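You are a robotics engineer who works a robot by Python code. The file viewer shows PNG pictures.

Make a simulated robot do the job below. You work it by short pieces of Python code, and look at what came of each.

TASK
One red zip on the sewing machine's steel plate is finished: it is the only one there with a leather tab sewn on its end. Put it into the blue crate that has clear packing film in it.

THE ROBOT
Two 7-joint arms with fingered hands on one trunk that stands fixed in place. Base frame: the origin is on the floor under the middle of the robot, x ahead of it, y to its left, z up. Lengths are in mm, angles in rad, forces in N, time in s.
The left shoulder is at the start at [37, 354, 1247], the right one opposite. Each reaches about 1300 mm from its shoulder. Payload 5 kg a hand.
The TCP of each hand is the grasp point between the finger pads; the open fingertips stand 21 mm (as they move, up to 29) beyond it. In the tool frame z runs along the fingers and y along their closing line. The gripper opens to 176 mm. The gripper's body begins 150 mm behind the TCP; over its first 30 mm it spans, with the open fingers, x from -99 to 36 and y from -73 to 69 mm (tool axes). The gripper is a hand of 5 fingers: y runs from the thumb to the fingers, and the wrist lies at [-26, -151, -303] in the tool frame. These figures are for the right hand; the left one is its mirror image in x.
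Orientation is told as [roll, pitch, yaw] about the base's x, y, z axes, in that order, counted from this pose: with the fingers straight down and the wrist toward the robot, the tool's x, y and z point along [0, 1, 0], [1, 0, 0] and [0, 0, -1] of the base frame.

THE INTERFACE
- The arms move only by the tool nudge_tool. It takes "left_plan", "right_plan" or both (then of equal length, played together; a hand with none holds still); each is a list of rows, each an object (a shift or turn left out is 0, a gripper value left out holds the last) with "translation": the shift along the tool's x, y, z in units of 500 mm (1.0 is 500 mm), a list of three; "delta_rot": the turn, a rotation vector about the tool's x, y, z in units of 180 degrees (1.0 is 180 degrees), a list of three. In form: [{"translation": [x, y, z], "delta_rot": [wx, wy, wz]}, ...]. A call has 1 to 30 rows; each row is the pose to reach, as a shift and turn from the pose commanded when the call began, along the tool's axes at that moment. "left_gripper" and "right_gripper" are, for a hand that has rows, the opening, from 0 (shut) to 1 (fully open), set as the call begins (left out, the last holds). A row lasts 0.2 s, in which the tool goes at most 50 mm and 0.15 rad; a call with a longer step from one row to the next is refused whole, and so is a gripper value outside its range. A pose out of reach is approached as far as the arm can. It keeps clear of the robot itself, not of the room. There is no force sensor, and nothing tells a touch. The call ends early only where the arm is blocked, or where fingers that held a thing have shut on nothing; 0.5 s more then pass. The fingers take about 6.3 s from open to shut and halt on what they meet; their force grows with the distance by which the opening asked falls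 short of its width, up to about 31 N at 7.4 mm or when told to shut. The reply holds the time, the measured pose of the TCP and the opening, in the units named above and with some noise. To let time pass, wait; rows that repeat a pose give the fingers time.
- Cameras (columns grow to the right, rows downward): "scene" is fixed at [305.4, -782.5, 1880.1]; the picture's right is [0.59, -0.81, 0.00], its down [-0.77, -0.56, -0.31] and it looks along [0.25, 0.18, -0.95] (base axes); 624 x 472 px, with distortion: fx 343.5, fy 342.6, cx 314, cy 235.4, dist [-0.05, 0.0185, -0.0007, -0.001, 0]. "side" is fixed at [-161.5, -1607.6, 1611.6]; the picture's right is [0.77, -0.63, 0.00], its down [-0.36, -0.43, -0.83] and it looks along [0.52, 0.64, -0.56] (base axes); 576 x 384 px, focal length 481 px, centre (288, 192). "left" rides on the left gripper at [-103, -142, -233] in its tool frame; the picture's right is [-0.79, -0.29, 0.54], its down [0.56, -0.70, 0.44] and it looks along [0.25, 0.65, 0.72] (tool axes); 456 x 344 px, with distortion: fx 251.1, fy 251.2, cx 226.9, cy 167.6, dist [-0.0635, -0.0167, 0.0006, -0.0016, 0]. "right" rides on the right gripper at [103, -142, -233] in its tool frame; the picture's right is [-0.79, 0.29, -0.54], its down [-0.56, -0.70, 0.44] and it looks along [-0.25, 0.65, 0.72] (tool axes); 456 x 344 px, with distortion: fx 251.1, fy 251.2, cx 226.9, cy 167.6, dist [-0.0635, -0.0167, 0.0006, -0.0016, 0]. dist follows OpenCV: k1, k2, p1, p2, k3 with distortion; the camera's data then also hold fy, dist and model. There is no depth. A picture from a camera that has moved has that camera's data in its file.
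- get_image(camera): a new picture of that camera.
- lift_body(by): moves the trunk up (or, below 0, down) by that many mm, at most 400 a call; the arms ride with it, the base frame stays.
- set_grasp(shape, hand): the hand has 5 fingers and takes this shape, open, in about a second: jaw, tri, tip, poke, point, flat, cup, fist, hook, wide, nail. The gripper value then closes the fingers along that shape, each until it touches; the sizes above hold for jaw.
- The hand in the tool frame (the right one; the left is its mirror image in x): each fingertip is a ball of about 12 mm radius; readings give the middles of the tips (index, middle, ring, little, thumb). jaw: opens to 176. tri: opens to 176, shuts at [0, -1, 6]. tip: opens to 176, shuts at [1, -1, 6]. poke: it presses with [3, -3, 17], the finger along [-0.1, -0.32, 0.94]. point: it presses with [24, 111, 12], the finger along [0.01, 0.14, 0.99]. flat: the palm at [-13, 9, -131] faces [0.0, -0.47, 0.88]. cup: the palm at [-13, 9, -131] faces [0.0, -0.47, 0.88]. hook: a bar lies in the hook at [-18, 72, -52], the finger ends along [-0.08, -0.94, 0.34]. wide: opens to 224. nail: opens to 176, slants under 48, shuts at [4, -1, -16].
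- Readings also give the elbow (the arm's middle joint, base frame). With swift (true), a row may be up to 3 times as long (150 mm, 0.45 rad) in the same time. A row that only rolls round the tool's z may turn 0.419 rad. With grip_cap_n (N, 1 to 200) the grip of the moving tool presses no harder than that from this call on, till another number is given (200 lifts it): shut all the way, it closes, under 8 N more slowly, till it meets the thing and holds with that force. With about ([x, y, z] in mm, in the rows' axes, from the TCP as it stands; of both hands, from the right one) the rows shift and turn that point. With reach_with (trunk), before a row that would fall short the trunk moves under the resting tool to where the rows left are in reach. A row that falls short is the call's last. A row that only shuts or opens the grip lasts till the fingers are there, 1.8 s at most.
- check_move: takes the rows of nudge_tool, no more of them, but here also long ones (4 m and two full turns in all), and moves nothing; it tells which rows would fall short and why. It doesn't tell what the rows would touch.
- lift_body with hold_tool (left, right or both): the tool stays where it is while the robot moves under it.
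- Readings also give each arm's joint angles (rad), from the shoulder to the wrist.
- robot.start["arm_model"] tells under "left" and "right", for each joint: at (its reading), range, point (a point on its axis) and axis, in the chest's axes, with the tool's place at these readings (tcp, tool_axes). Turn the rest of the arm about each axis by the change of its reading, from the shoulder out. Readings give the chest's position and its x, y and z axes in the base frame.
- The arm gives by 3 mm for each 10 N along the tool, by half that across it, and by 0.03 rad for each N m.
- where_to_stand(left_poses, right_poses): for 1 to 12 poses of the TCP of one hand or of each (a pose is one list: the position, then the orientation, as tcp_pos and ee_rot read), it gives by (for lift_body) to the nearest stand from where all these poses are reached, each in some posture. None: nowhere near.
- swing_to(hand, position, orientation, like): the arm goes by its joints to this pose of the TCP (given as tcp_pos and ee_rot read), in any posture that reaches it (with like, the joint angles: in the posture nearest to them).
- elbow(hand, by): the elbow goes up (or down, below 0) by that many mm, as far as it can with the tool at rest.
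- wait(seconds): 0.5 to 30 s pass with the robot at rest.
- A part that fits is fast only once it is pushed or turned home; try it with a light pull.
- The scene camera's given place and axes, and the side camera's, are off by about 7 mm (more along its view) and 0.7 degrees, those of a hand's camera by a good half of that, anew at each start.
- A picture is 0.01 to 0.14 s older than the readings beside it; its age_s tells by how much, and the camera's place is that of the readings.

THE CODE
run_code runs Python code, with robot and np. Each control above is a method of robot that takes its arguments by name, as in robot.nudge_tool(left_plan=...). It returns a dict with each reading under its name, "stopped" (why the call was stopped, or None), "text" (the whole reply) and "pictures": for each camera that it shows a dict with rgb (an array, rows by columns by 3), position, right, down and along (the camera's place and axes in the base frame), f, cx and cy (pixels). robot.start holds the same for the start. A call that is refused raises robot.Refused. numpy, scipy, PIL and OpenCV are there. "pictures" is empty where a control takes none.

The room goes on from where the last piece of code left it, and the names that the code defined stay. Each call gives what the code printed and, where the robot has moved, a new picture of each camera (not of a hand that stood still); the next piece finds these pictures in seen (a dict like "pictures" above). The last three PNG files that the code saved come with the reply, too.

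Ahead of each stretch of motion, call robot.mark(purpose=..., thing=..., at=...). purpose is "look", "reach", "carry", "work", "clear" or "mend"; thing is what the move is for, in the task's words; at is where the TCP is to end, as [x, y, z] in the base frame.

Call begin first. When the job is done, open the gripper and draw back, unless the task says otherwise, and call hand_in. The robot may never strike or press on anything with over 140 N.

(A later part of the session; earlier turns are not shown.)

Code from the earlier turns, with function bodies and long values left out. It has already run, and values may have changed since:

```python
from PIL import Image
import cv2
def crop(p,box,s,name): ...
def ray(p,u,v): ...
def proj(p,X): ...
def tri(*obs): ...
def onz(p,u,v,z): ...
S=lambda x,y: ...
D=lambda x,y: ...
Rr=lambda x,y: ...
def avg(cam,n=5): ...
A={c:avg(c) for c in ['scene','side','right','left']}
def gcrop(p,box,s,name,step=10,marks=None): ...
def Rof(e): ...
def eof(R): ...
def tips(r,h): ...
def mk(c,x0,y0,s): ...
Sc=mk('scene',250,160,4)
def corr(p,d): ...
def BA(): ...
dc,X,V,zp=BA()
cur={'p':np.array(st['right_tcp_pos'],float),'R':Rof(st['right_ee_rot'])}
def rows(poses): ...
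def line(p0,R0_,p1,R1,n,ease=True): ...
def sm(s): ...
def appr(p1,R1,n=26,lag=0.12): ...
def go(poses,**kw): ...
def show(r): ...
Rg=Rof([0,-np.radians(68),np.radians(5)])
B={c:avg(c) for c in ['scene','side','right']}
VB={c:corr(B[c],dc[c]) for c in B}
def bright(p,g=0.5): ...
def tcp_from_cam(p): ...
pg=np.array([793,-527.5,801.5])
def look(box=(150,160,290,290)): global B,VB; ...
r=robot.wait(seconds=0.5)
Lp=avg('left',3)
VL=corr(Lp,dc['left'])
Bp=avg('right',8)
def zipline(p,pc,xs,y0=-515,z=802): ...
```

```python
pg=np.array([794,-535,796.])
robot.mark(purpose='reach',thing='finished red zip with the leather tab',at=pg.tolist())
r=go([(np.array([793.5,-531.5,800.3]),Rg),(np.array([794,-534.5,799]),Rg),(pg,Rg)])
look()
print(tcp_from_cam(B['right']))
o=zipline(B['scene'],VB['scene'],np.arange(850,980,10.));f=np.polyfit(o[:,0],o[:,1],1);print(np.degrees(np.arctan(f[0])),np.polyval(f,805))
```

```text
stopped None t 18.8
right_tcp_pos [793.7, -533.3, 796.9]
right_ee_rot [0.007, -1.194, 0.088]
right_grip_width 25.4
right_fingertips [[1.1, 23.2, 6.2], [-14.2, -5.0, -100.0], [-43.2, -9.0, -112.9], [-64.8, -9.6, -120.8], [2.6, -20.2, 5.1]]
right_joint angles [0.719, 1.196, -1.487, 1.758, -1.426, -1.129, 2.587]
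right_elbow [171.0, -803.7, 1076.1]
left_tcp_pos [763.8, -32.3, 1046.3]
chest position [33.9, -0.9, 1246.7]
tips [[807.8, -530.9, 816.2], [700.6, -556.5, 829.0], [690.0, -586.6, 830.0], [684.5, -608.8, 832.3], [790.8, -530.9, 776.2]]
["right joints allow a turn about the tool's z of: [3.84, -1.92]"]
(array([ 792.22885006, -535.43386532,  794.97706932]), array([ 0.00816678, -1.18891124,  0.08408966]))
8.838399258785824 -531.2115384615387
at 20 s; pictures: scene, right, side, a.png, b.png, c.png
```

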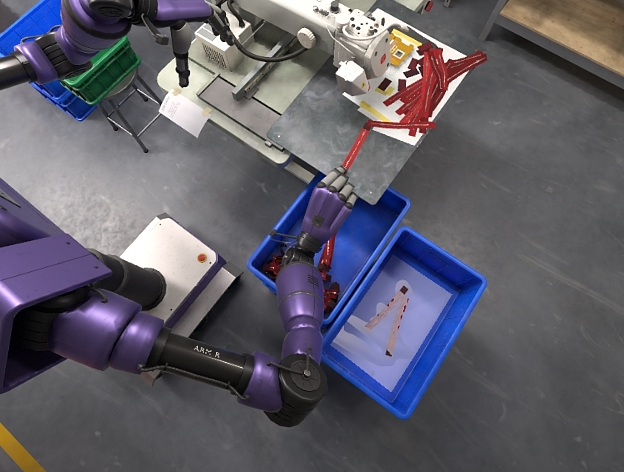

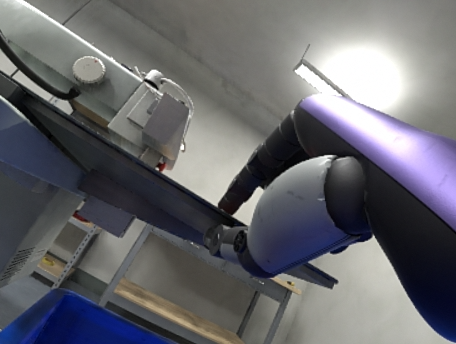

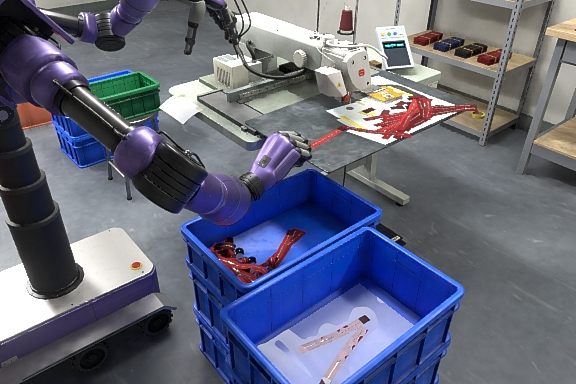

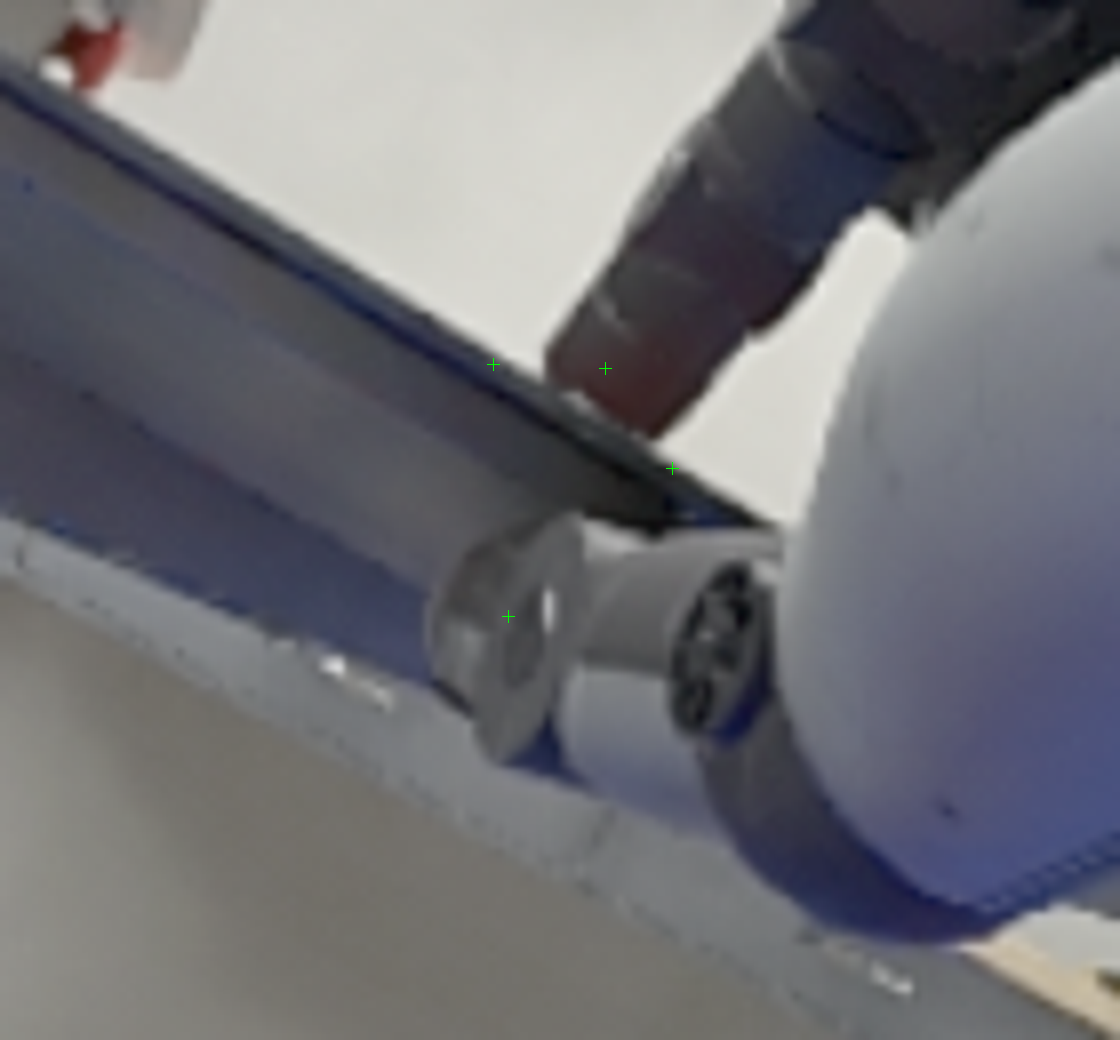

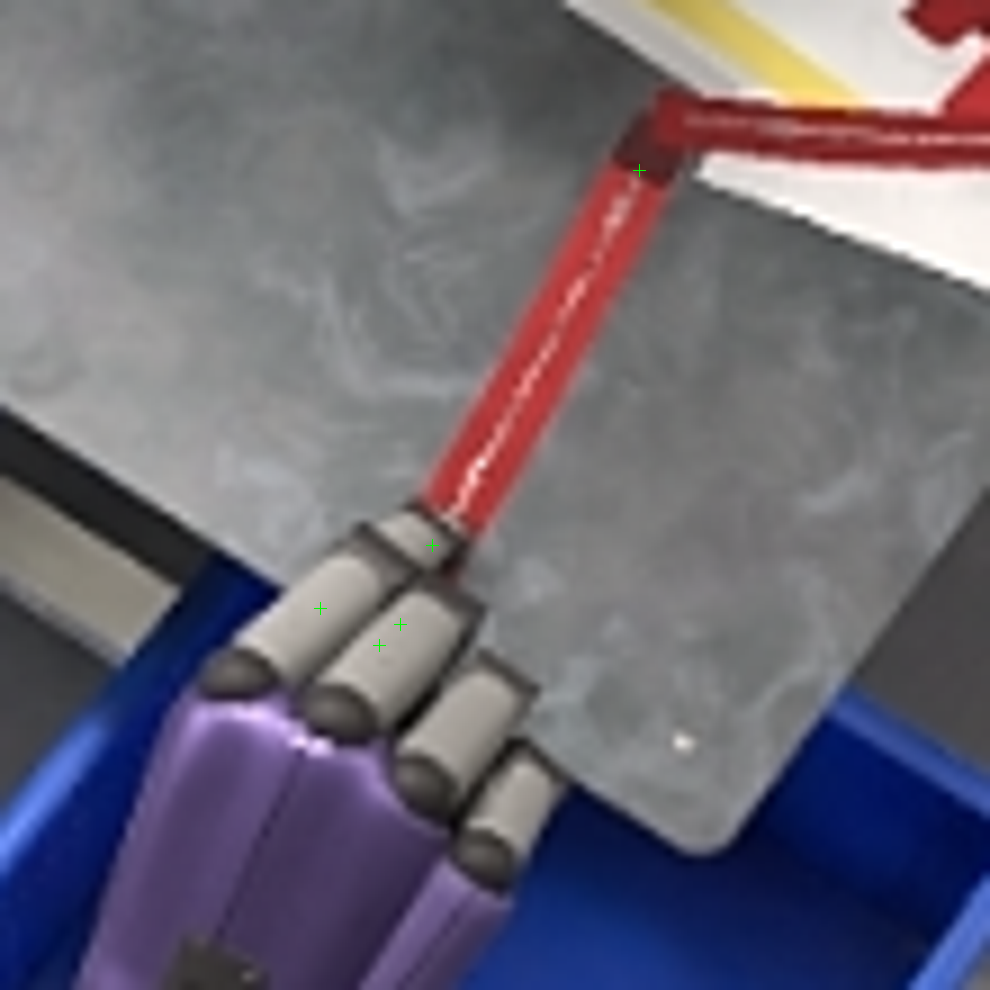

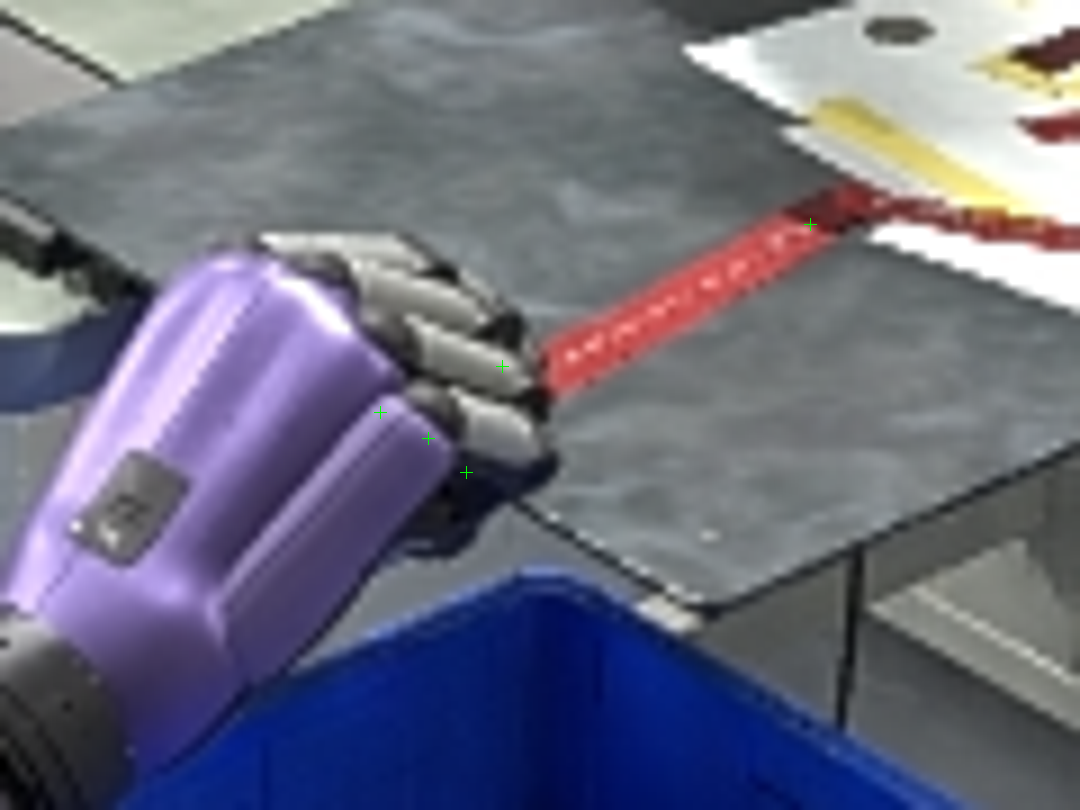

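```python
pg=np.array([794,-535,791.5])
u=np.array([np.cos(np.radians(8.8)),np.sin(np.radians(8.8)),0])
robot.mark(purpose='work',thing='finished red zip with the leather tab',at=(pg-20*u).tolist())
r=go([(pg,Rg)])
print(tcp_from_cam(robot.get_image(camera='right')['pictures']['right']))
if np.linalg.norm(np.array(r['right_fingertips'][0])-[1.1,23.2,6.2])>0.5 and tips(r,'right')[0][2]<815.5:
    r=go(line(pg,Rg,pg-20*u,Rg,4,ease=False))
look()
```

```text
stopped None t 20.4
right_tcp_pos [791.8, -533.9, 791.9]
right_ee_rot [0.005, -1.194, 0.09]
right_grip_width 25.4
right_fingertips [[0.8, 24.7, 6.0], [-14.2, -5.0, -100.0], [-43.2, -9.0, -112.9], [-64.8, -9.6, -120.8], [0.9, -18.3, 3.8]]
right_joint angles [0.716, 1.19, -1.487, 1.751, -1.429, -1.134, 2.588]
right_elbow [172.5, -805.1, 1070.2]
left_tcp_pos [763.6, -32.1, 1046.5]
chest position [33.7, -0.6, 1246.8]
tips [[806.3, -531.8, 812.7], [698.7, -557.1, 824.0], [688.1, -587.2, 825.0], [682.6, -609.4, 827.3], [788.5, -533.3, 773.5]]
["right joints allow a turn about the tool's z of: [4.014, -1.92]"]
(array([ 792.77021016, -534.93039751,  790.99387164]), array([ 0.01488246, -1.19032588,  0.07759482]))
stopped None t 21.9
right_tcp_pos [773.2, -536.4, 791.7]
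right_ee_rot [0.001, -1.19, 0.088]
right_grip_width 25.5
right_fingertips [[0.8, 24.7, 6.0], [-14.5, -4.1, -99.5], [-43.2, -9.0, -112.9], [-64.0, -10.3, -121.8], [0.9, -17.2, 4.1]]
right_joint angles [0.691, 1.213, -1.489, 1.784, -1.436, -1.155, 2.581]
right_elbow [159.7, -810.5, 1076.3]
left_tcp_pos [763.7, -32.1, 1046.4]
chest position [33.8, -0.6, 1246.7]
tips [[787.8, -534.3, 812.4], [681.0, -559.2, 824.9], [669.3, -589.0, 825.3], [662.4, -610.5, 827.4], [770.5, -535.7, 774.2]]
["right joints allow a turn about the tool's z of: [3.84, -1.745]"]
at 23 s; pictures: scene, right, side, a.png, b.png, c.png
```

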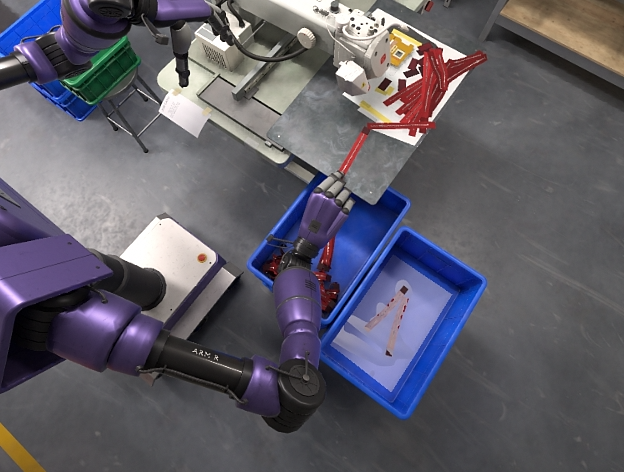

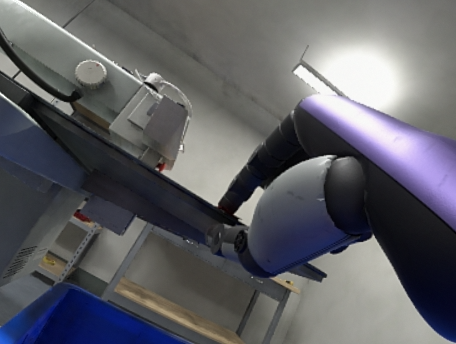

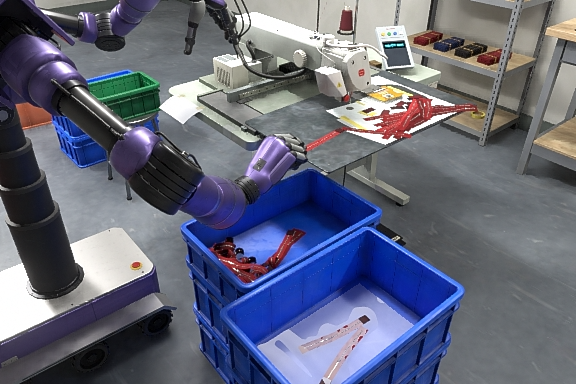

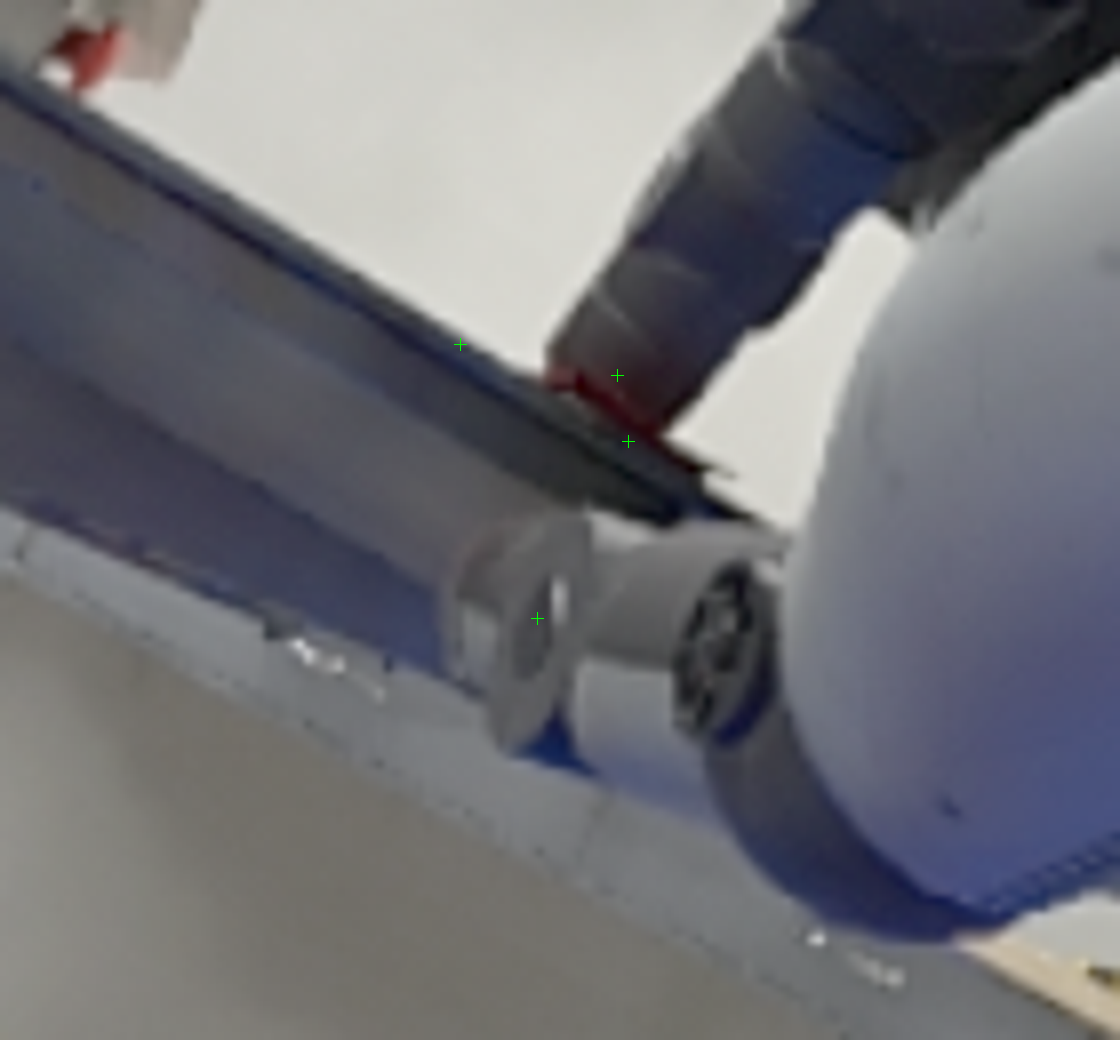

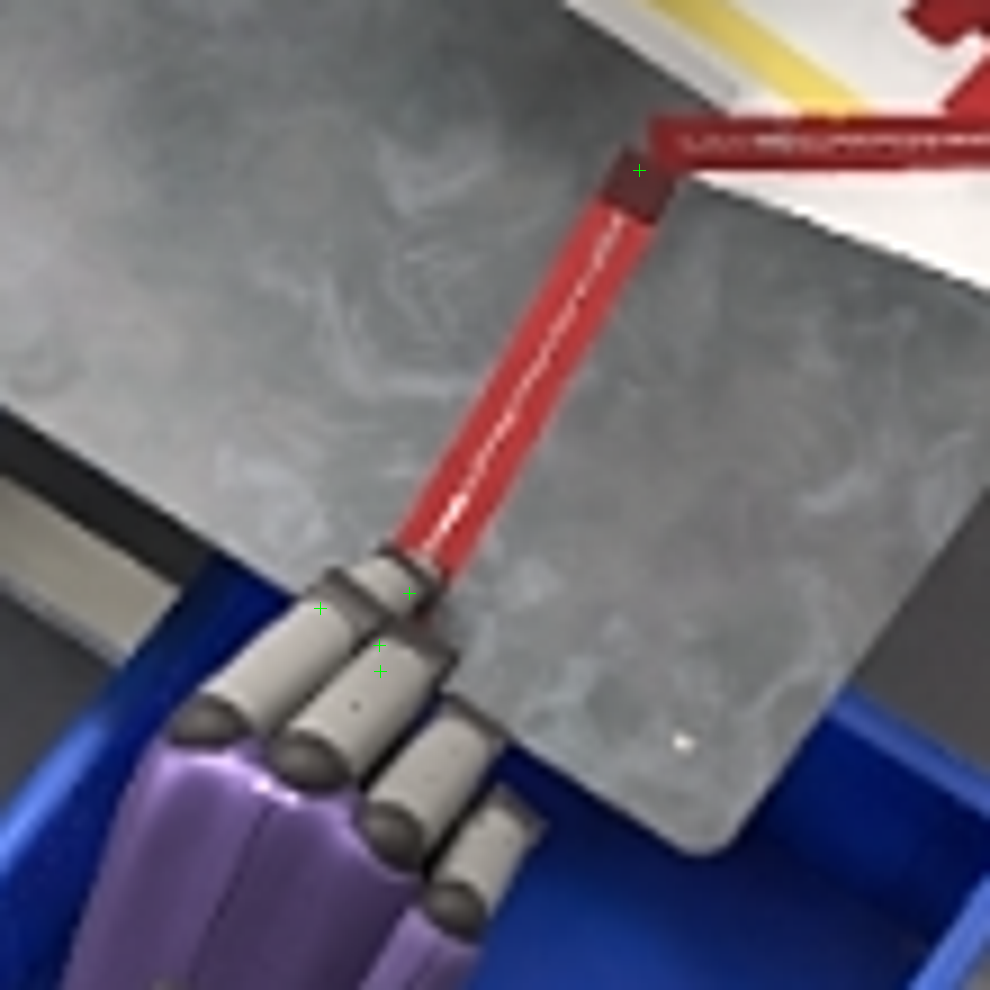

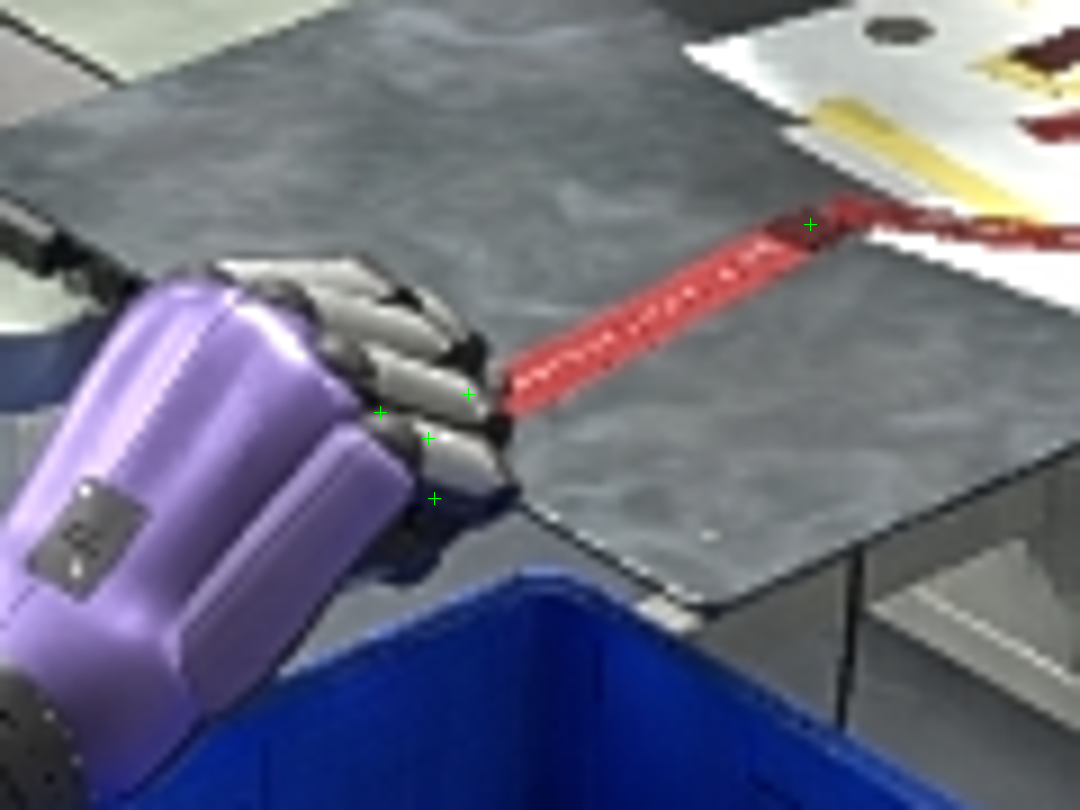

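```python
L2=avg('left',6)
def pair(ps,box,s,name):
    ims=[Image.fromarray(p['rgb']).crop(box) for p in ps]
    w,h=ims[0].size;o=Image.new('RGB',(w*s*len(ims),h*s))
    for i,m in enumerate(ims):o.paste(m.resize((w*s,h*s),Image.BICUBIC),(i*w*s,0))
    o.save(name)
pair([A['left'],Lp,L2],(396,0,456,75),8,'a.png')
pair([A['scene'],B['scene']],(350,100,445,150),8,'b.png')
pair([A['side'],B['side']],(325,110,420,150),8,'c.png')
```

```text
at 25 s; pictures: a.png, b.png, c.png
```

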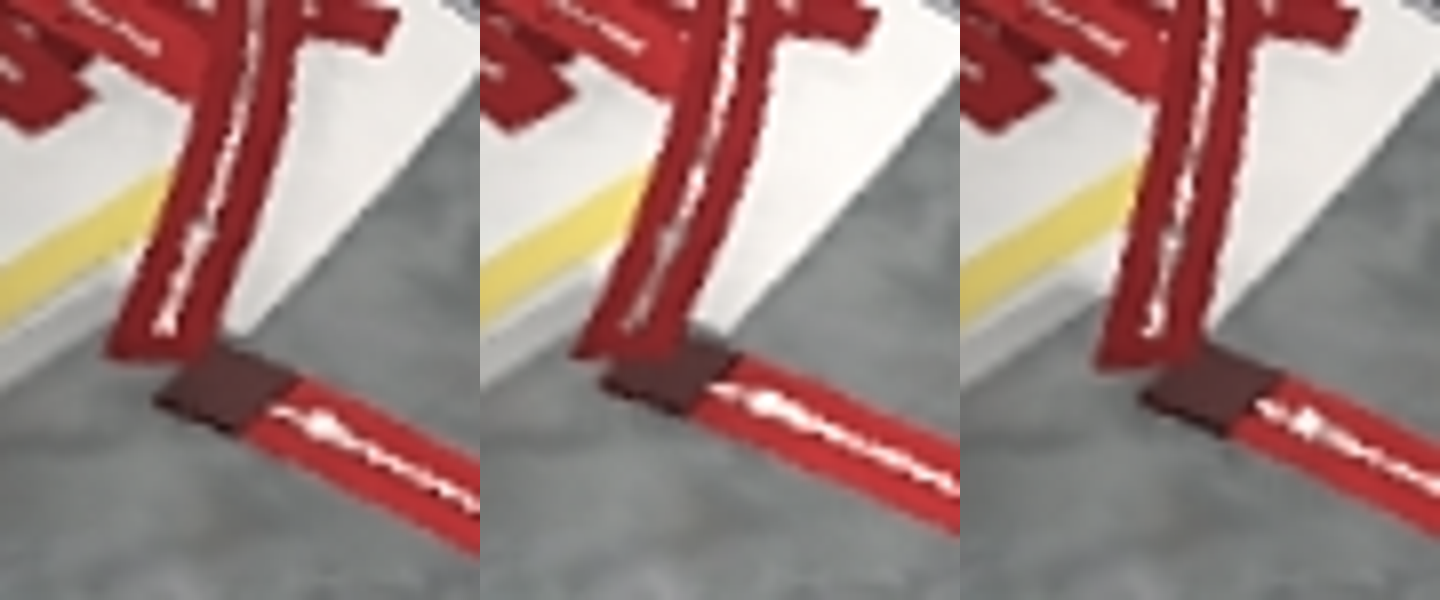

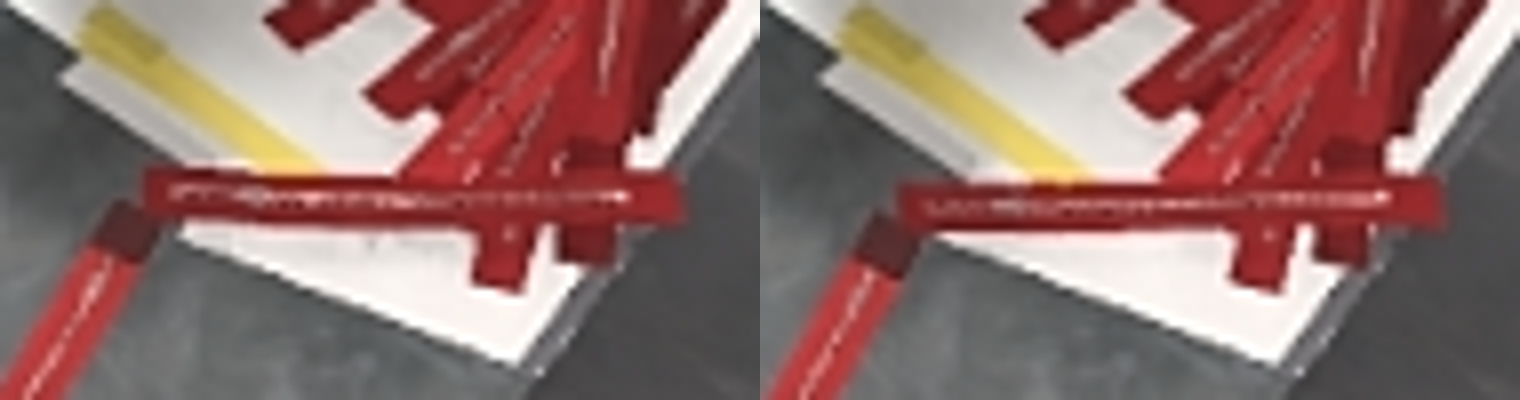

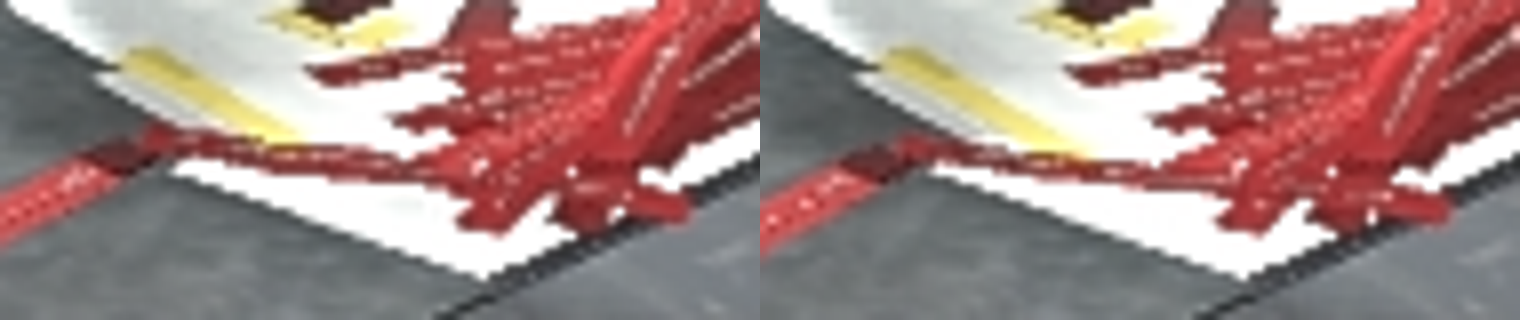

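```python
p1=cur['p']-20*u
robot.mark(purpose='work',thing='finished red zip with the leather tab',at=p1.tolist())
r=go(line(cur['p'],Rg,p1,Rg,4,ease=False))
look()
print(tcp_from_cam(B['right']))
```

```text
stopped stopped in row 4 (right hand): the held thing left the tool; the commanded pose is now the measured one t 27.4
right_tcp_pos [752.7, -538.0, 796.0]
right_ee_rot [0.001, -1.192, 0.088]
right_grip_width 7.7
right_fingertips [[1.6, 21.2, 8.1], [-15.2, -5.7, -86.2], [-43.5, -13.5, -100.3], [-62.1, -12.3, -111.2], [0.2, -12.5, 4.9]]
right_joint angles [0.668, 1.243, -1.491, 1.819, -1.447, -1.178, 2.58]
right_elbow [150.4, -812.8, 1087.8]
left_tcp_pos [761.9, -31.2, 1047.6]
chest position [34.2, -0.2, 1247.4]
tips [[767.9, -535.0, 812.7], [672.2, -560.4, 822.6], [658.8, -590.1, 820.5], [650.8, -609.4, 825.7], [752.6, -537.8, 782.6]]
["right joints allow a turn about the tool's z of: [3.84, -1.745]", 'stopped in row 4 (right hand): the held thing left the tool; the commanded pose is now the measured one']
(array([ 751.91187632, -541.93962804,  794.51918062]), array([ 0.01136126, -1.1903006 ,  0.08094833]))
at 28 s; pictures: scene, right, side, a.png, b.png, c.png
```

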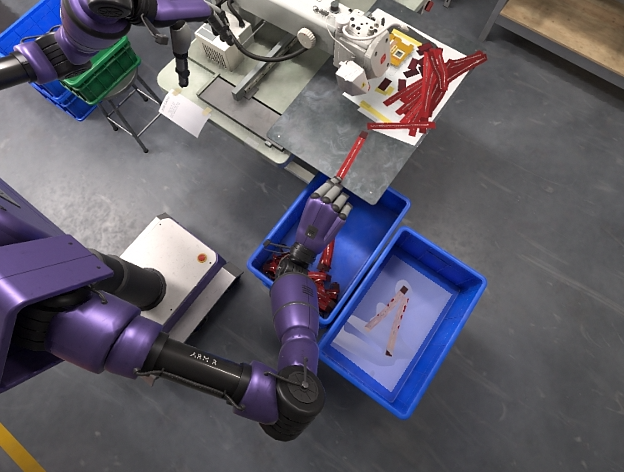

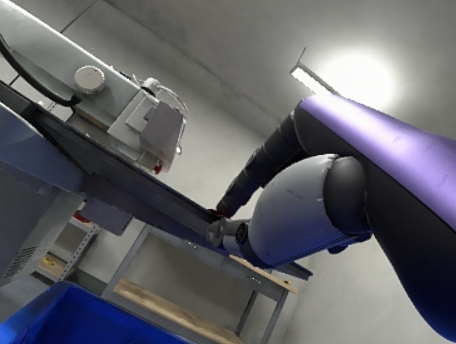

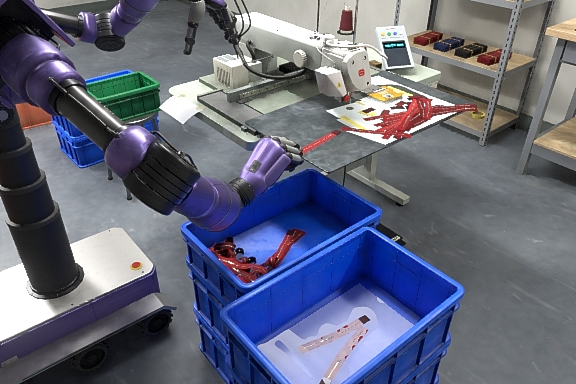

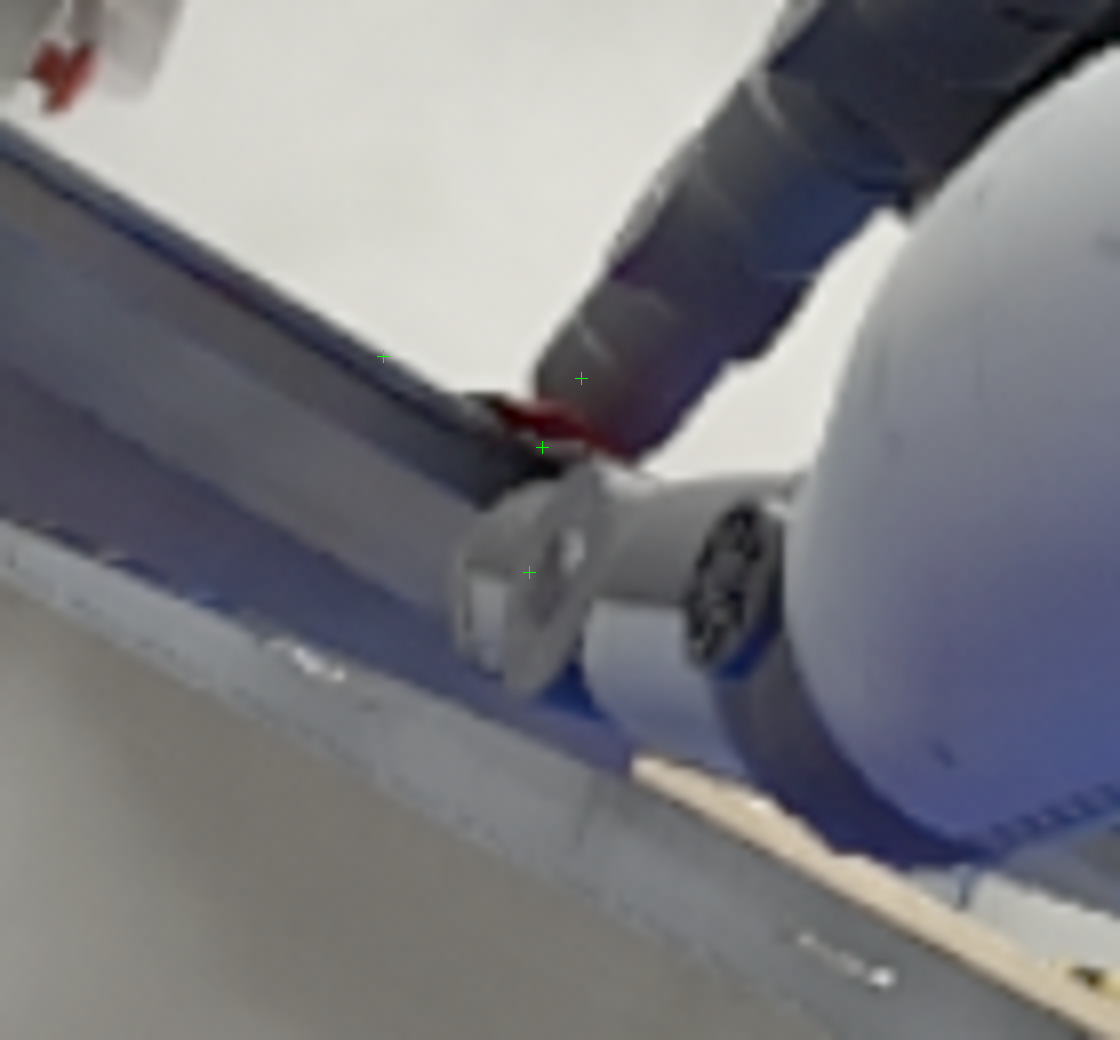

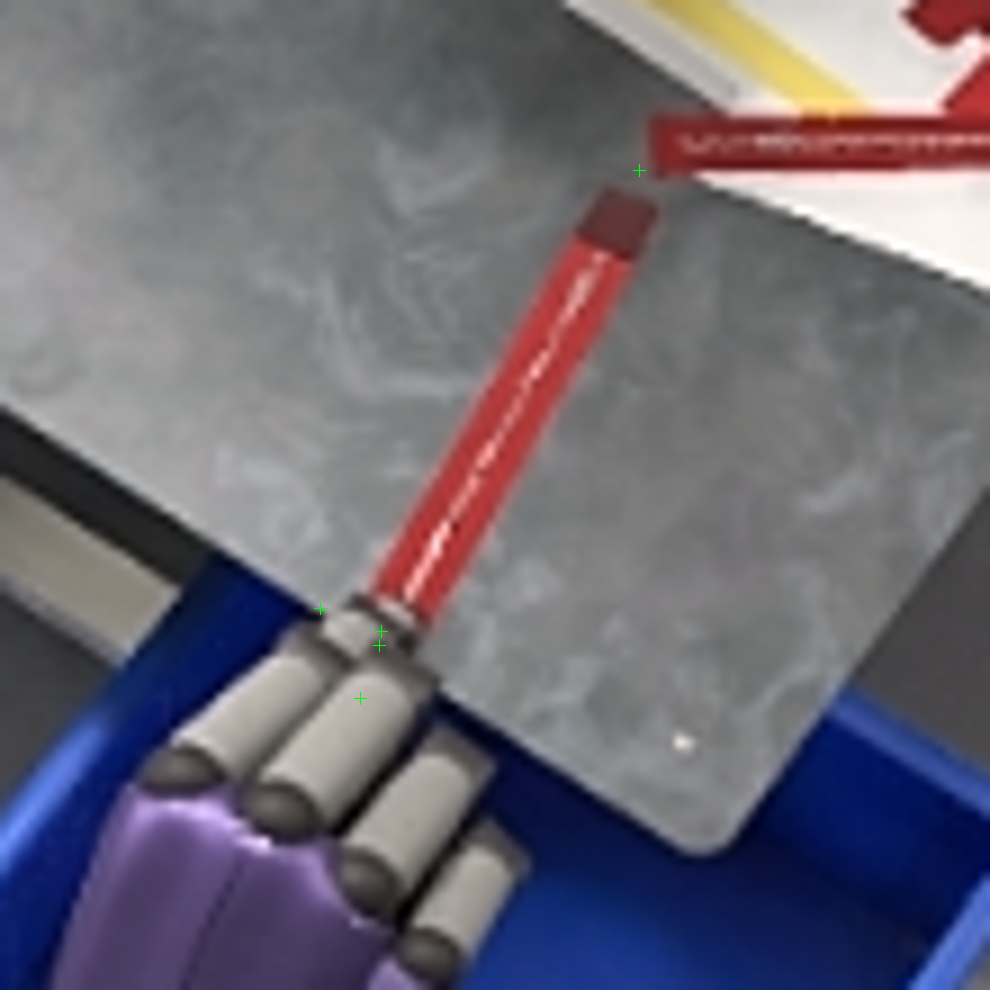

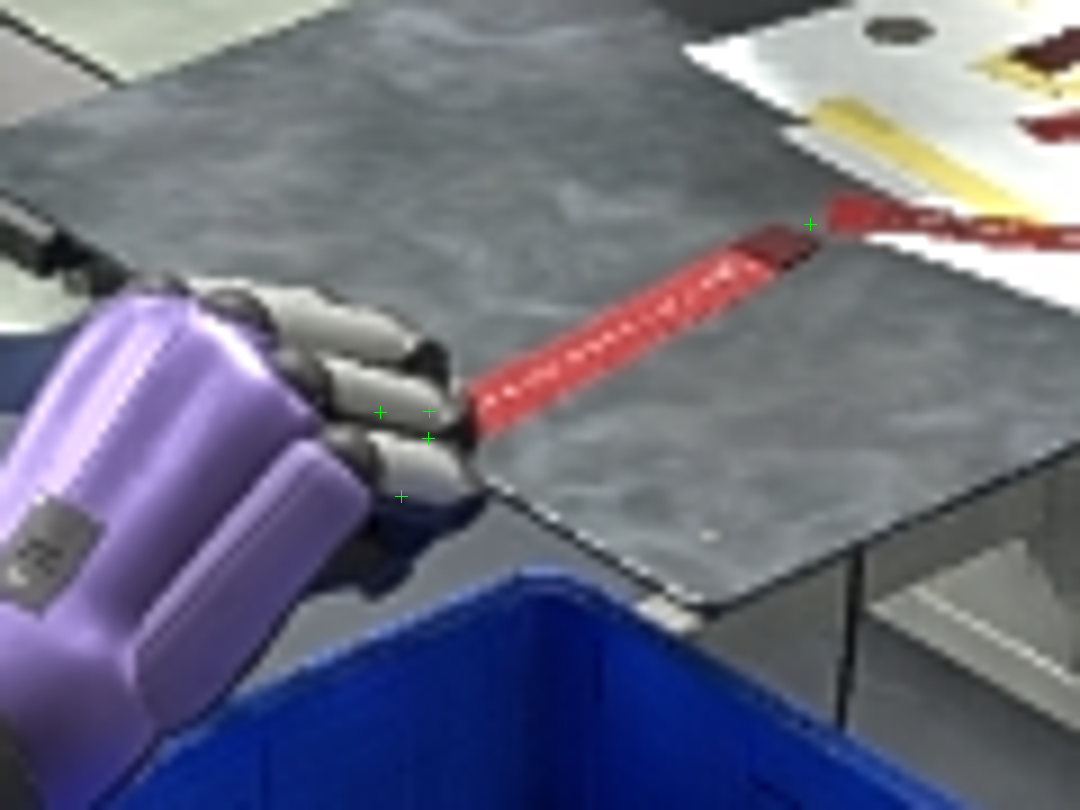

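```python
cur['p']=np.array([753,-540,795.]);cur['R']=Rg
p1=cur['p']+[0,0,11]
robot.mark(purpose='reach',thing='finished red zip with the leather tab',at=p1.tolist())
r=go(line(cur['p'],Rg,p1,Rg,4,ease=False),right_gripper=0,grip_cap_n=15)
look()
print(tcp_from_cam(B['right']))
```

```text
stopped None t 29.7
right_tcp_pos [750.9, -539.6, 804.2]
right_ee_rot [0.0, -1.183, 0.091]
right_grip_width 5.9
right_fingertips [[2.1, 14.1, 6.1], [-15.1, -6.1, -92.0], [-43.7, -11.1, -106.2], [-64.1, -11.4, -114.6], [-0.1, -11.6, 5.1]]
right_joint angles [0.67, 1.262, -1.484, 1.843, -1.433, -1.164, 2.567]
right_elbow [146.5, -817.7, 1096.9]
left_tcp_pos [762.0, -31.6, 1047.6]
chest position [34.3, -0.5, 1247.3]
tips [[761.6, -536.5, 814.9], [665.2, -562.6, 833.3], [652.8, -592.4, 834.1], [646.8, -613.5, 837.0], [751.2, -539.7, 791.5]]
["right joints allow a turn about the tool's z of: [3.665, -1.571]"]
(array([ 751.38455704, -540.82606687,  802.52792817]), array([ 0.00576159, -1.18247712,  0.08578012]))
at 30 s; pictures: scene, right, side, a.png, b.png, c.png
```

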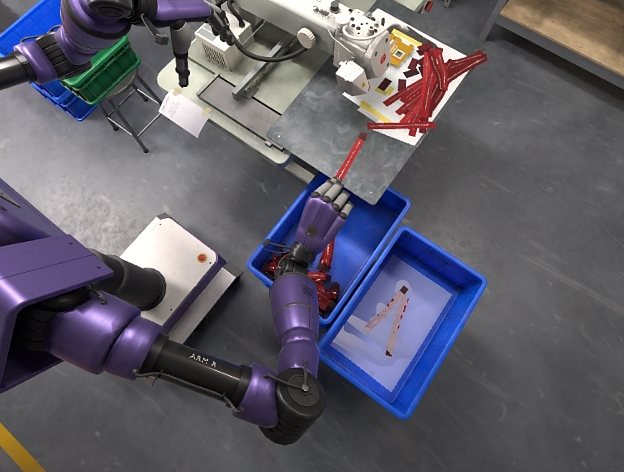

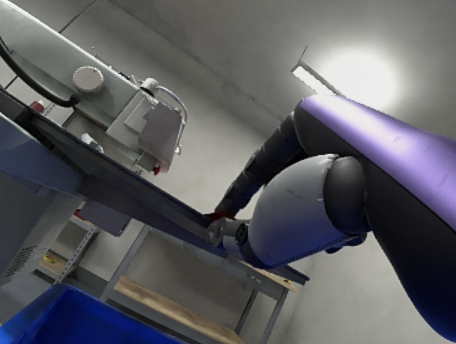

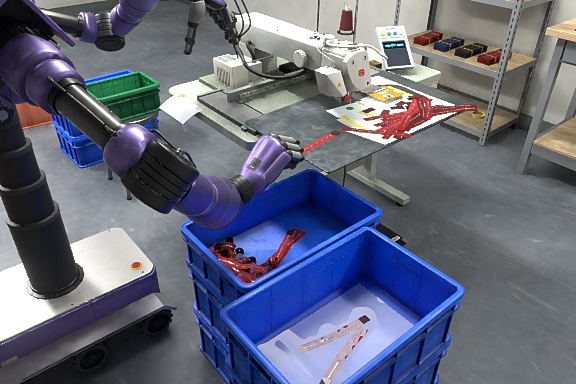

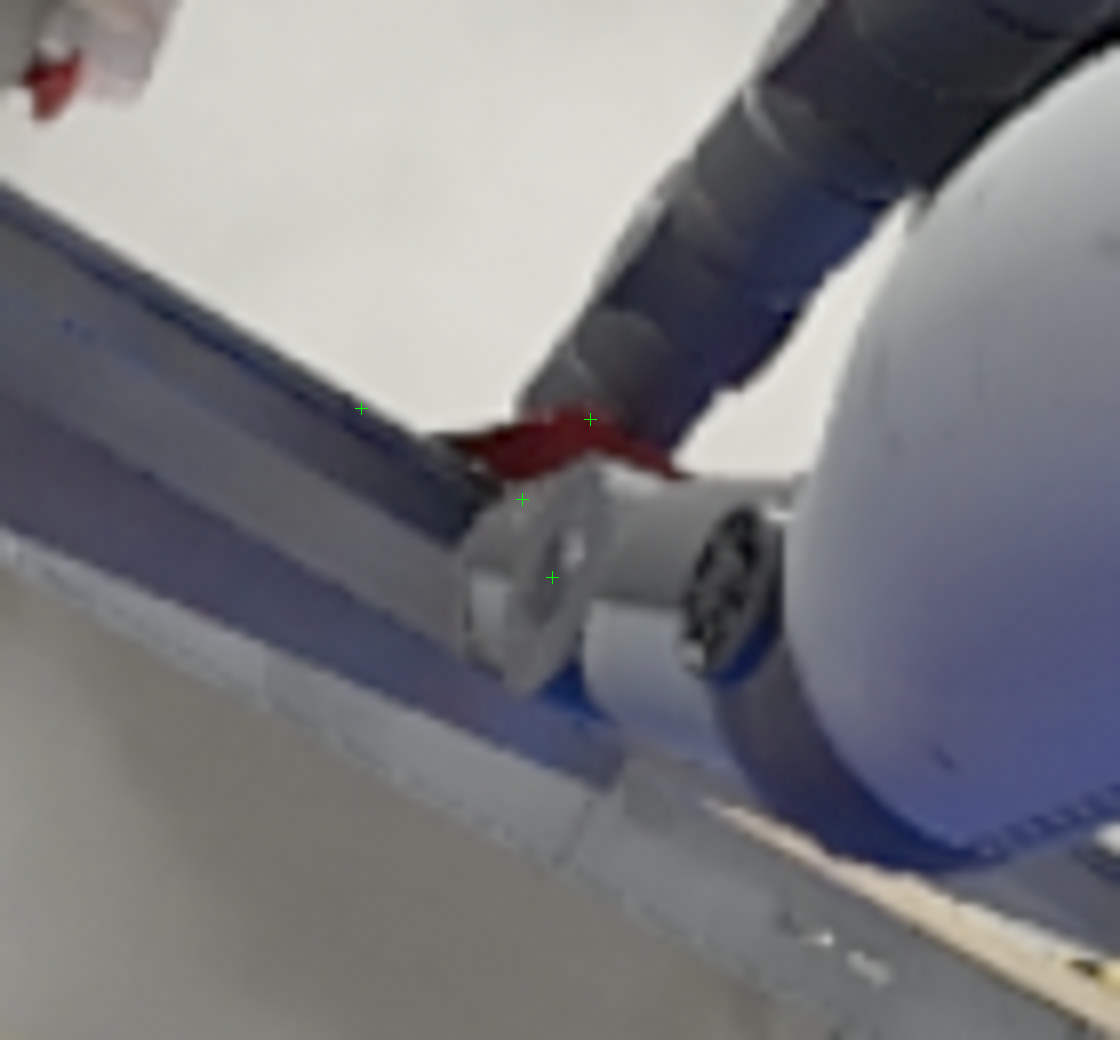

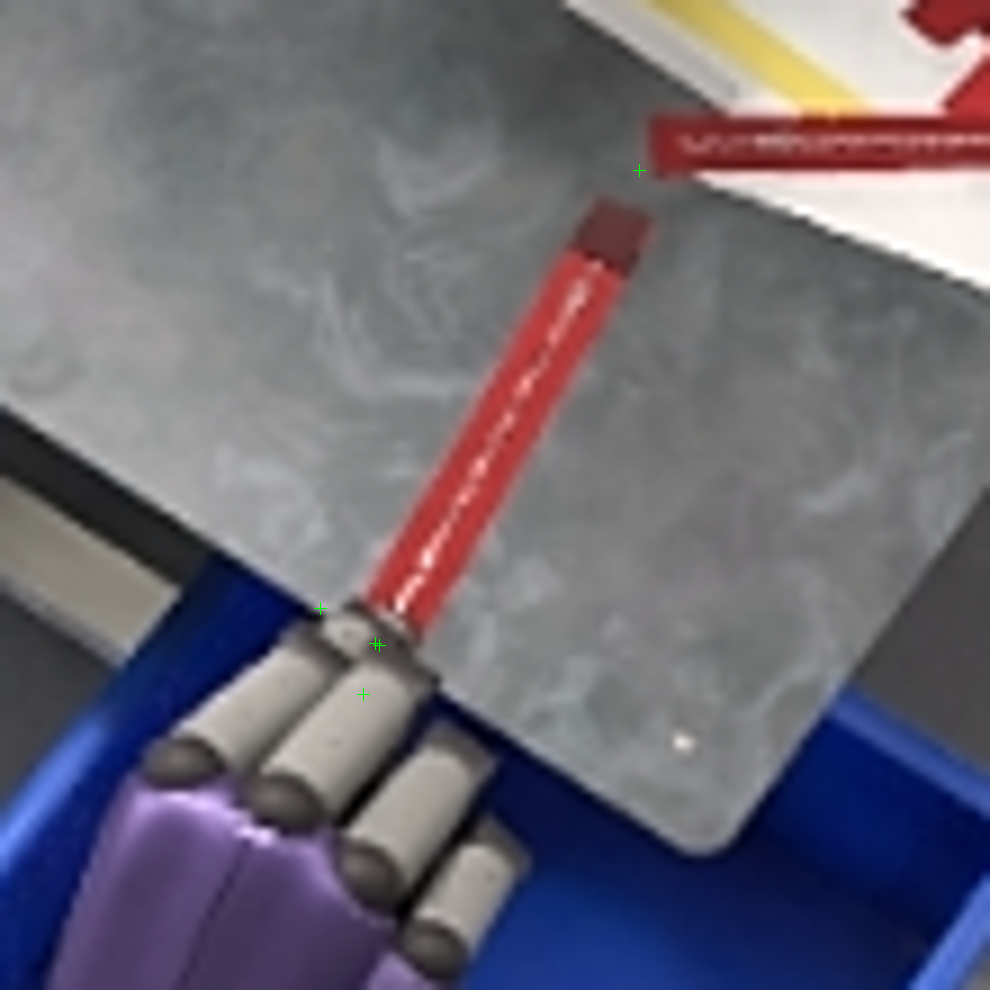

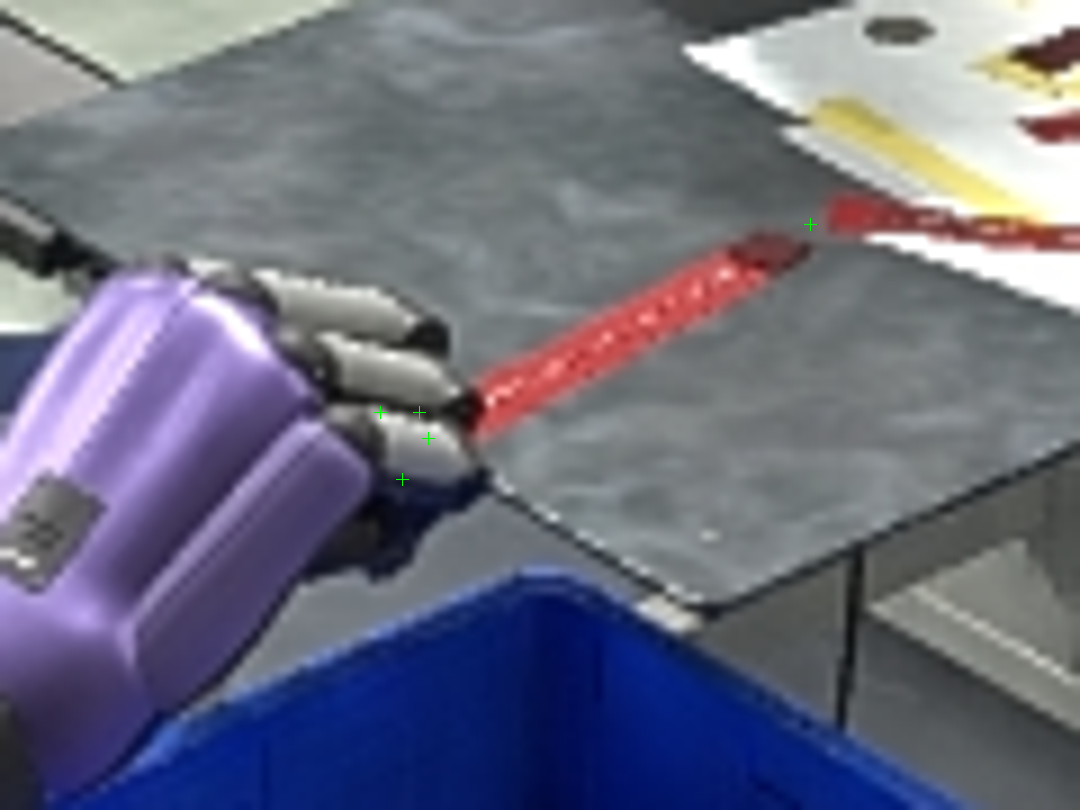

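```python
from scipy.interpolate import PchipInterpolator
def spline(W,n):
    # W: list of [x,y,z,pitch,yaw] (deg); smooth path with eased ends
    W=np.array(W,float);d=np.r_[0,np.cumsum(np.linalg.norm(np.diff(W*[1,1,1,3,3],axis=0),axis=1))]
    f=PchipInterpolator(d/d[-1],W)
    return [(w[:3],Rof([0,np.radians(w[3]),np.radians(w[4])])) for w in f(sm(np.arange(1,n+1)/n))]
for q in [(616,518),(468,678),(628,552),(553,775),(574,380),(810,540),(565,928),(323,738)]:
    print(onz(V['scene'],*Sc(*q)[1:],421))
W1=[[*cur['p'],-68,5],[745,-541,835,-66,5],[765,-543,950,-48,4],[770,-560,1045,-32,0]]
W2=[W1[-1],[715,-800,1000,-22,-18],[650,-1040,820,-12,-33],[640,-1070,680,-8,-35]]
W3=[W2[-1],[625,-1060,630,-8,-35],[560,-1015,510,-8,-35],[480,-965,450,-8,-35]]
print(robot.check_move(right_plan=rows(spline(W1,8)+spline(W2,12)+spline(W3,10)))['text'])
ps=spline(W1,13)
c=robot.check_move(right_plan=rows(ps))['text'];print(c)
if c.startswith('every row'):
    robot.mark(purpose='carry',thing='finished red zip with the leather tab',at=W1[-1][:3])
    r=go(ps)
```

```text
[ 686.9 -967.   421. ]
[ 456.9 -931.2  421. ]
[ 663.8 -996.5  421. ]
[  427.8 -1054.6   421. ]
[ 788.4 -849.3  421. ]
[  788.5 -1148.    421. ]
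[  313.2 -1143.4   421. ]
[ 320.7 -844.9  421. ]
every row is in reach
right fingertips at the last pose, as now bent (base frame): [[498.0, -971.0, 443.0], [460.0, -966.0, 537.0], [438.0, -986.0, 550.0], [424.0, -1001.0, 559.0], [476.0, -958.0, 440.0]]
every row is in reach
right fingertips at the last pose, as now bent (base frame): [[784.0, -557.0, 1047.0], [715.0, -574.0, 1119.0], [703.0, -603.0, 1128.0], [697.0, -623.0, 1135.0], [762.0, -559.0, 1034.0]]
stopped None t 32.8
right_tcp_pos [767.8, -558.4, 1046.1]
right_ee_rot [0.001, -0.559, 0.004]
right_grip_width 4.8
right_fingertips [[2.8, 13.0, 6.2], [-15.3, -3.3, -101.4], [-44.6, -8.0, -113.7], [-65.2, -10.1, -122.7], [0.0, -10.7, 4.6]]
right_joint angles [1.138, 1.546, -1.103, 2.241, 0.478, -0.749, 1.197]
right_elbow [83.6, -853.1, 1239.4]
left_tcp_pos [762.2, -31.4, 1047.2]
chest position [34.4, -0.5, 1247.3]
tips [[782.1, -555.5, 1047.7], [711.3, -574.0, 1130.3], [700.9, -603.4, 1138.2], [694.5, -624.0, 1144.7], [761.2, -558.4, 1036.5]]
["right joints allow a turn about the tool's z of: [2.094, -0.349]"]
at 33 s; pictures: scene, right, side
```

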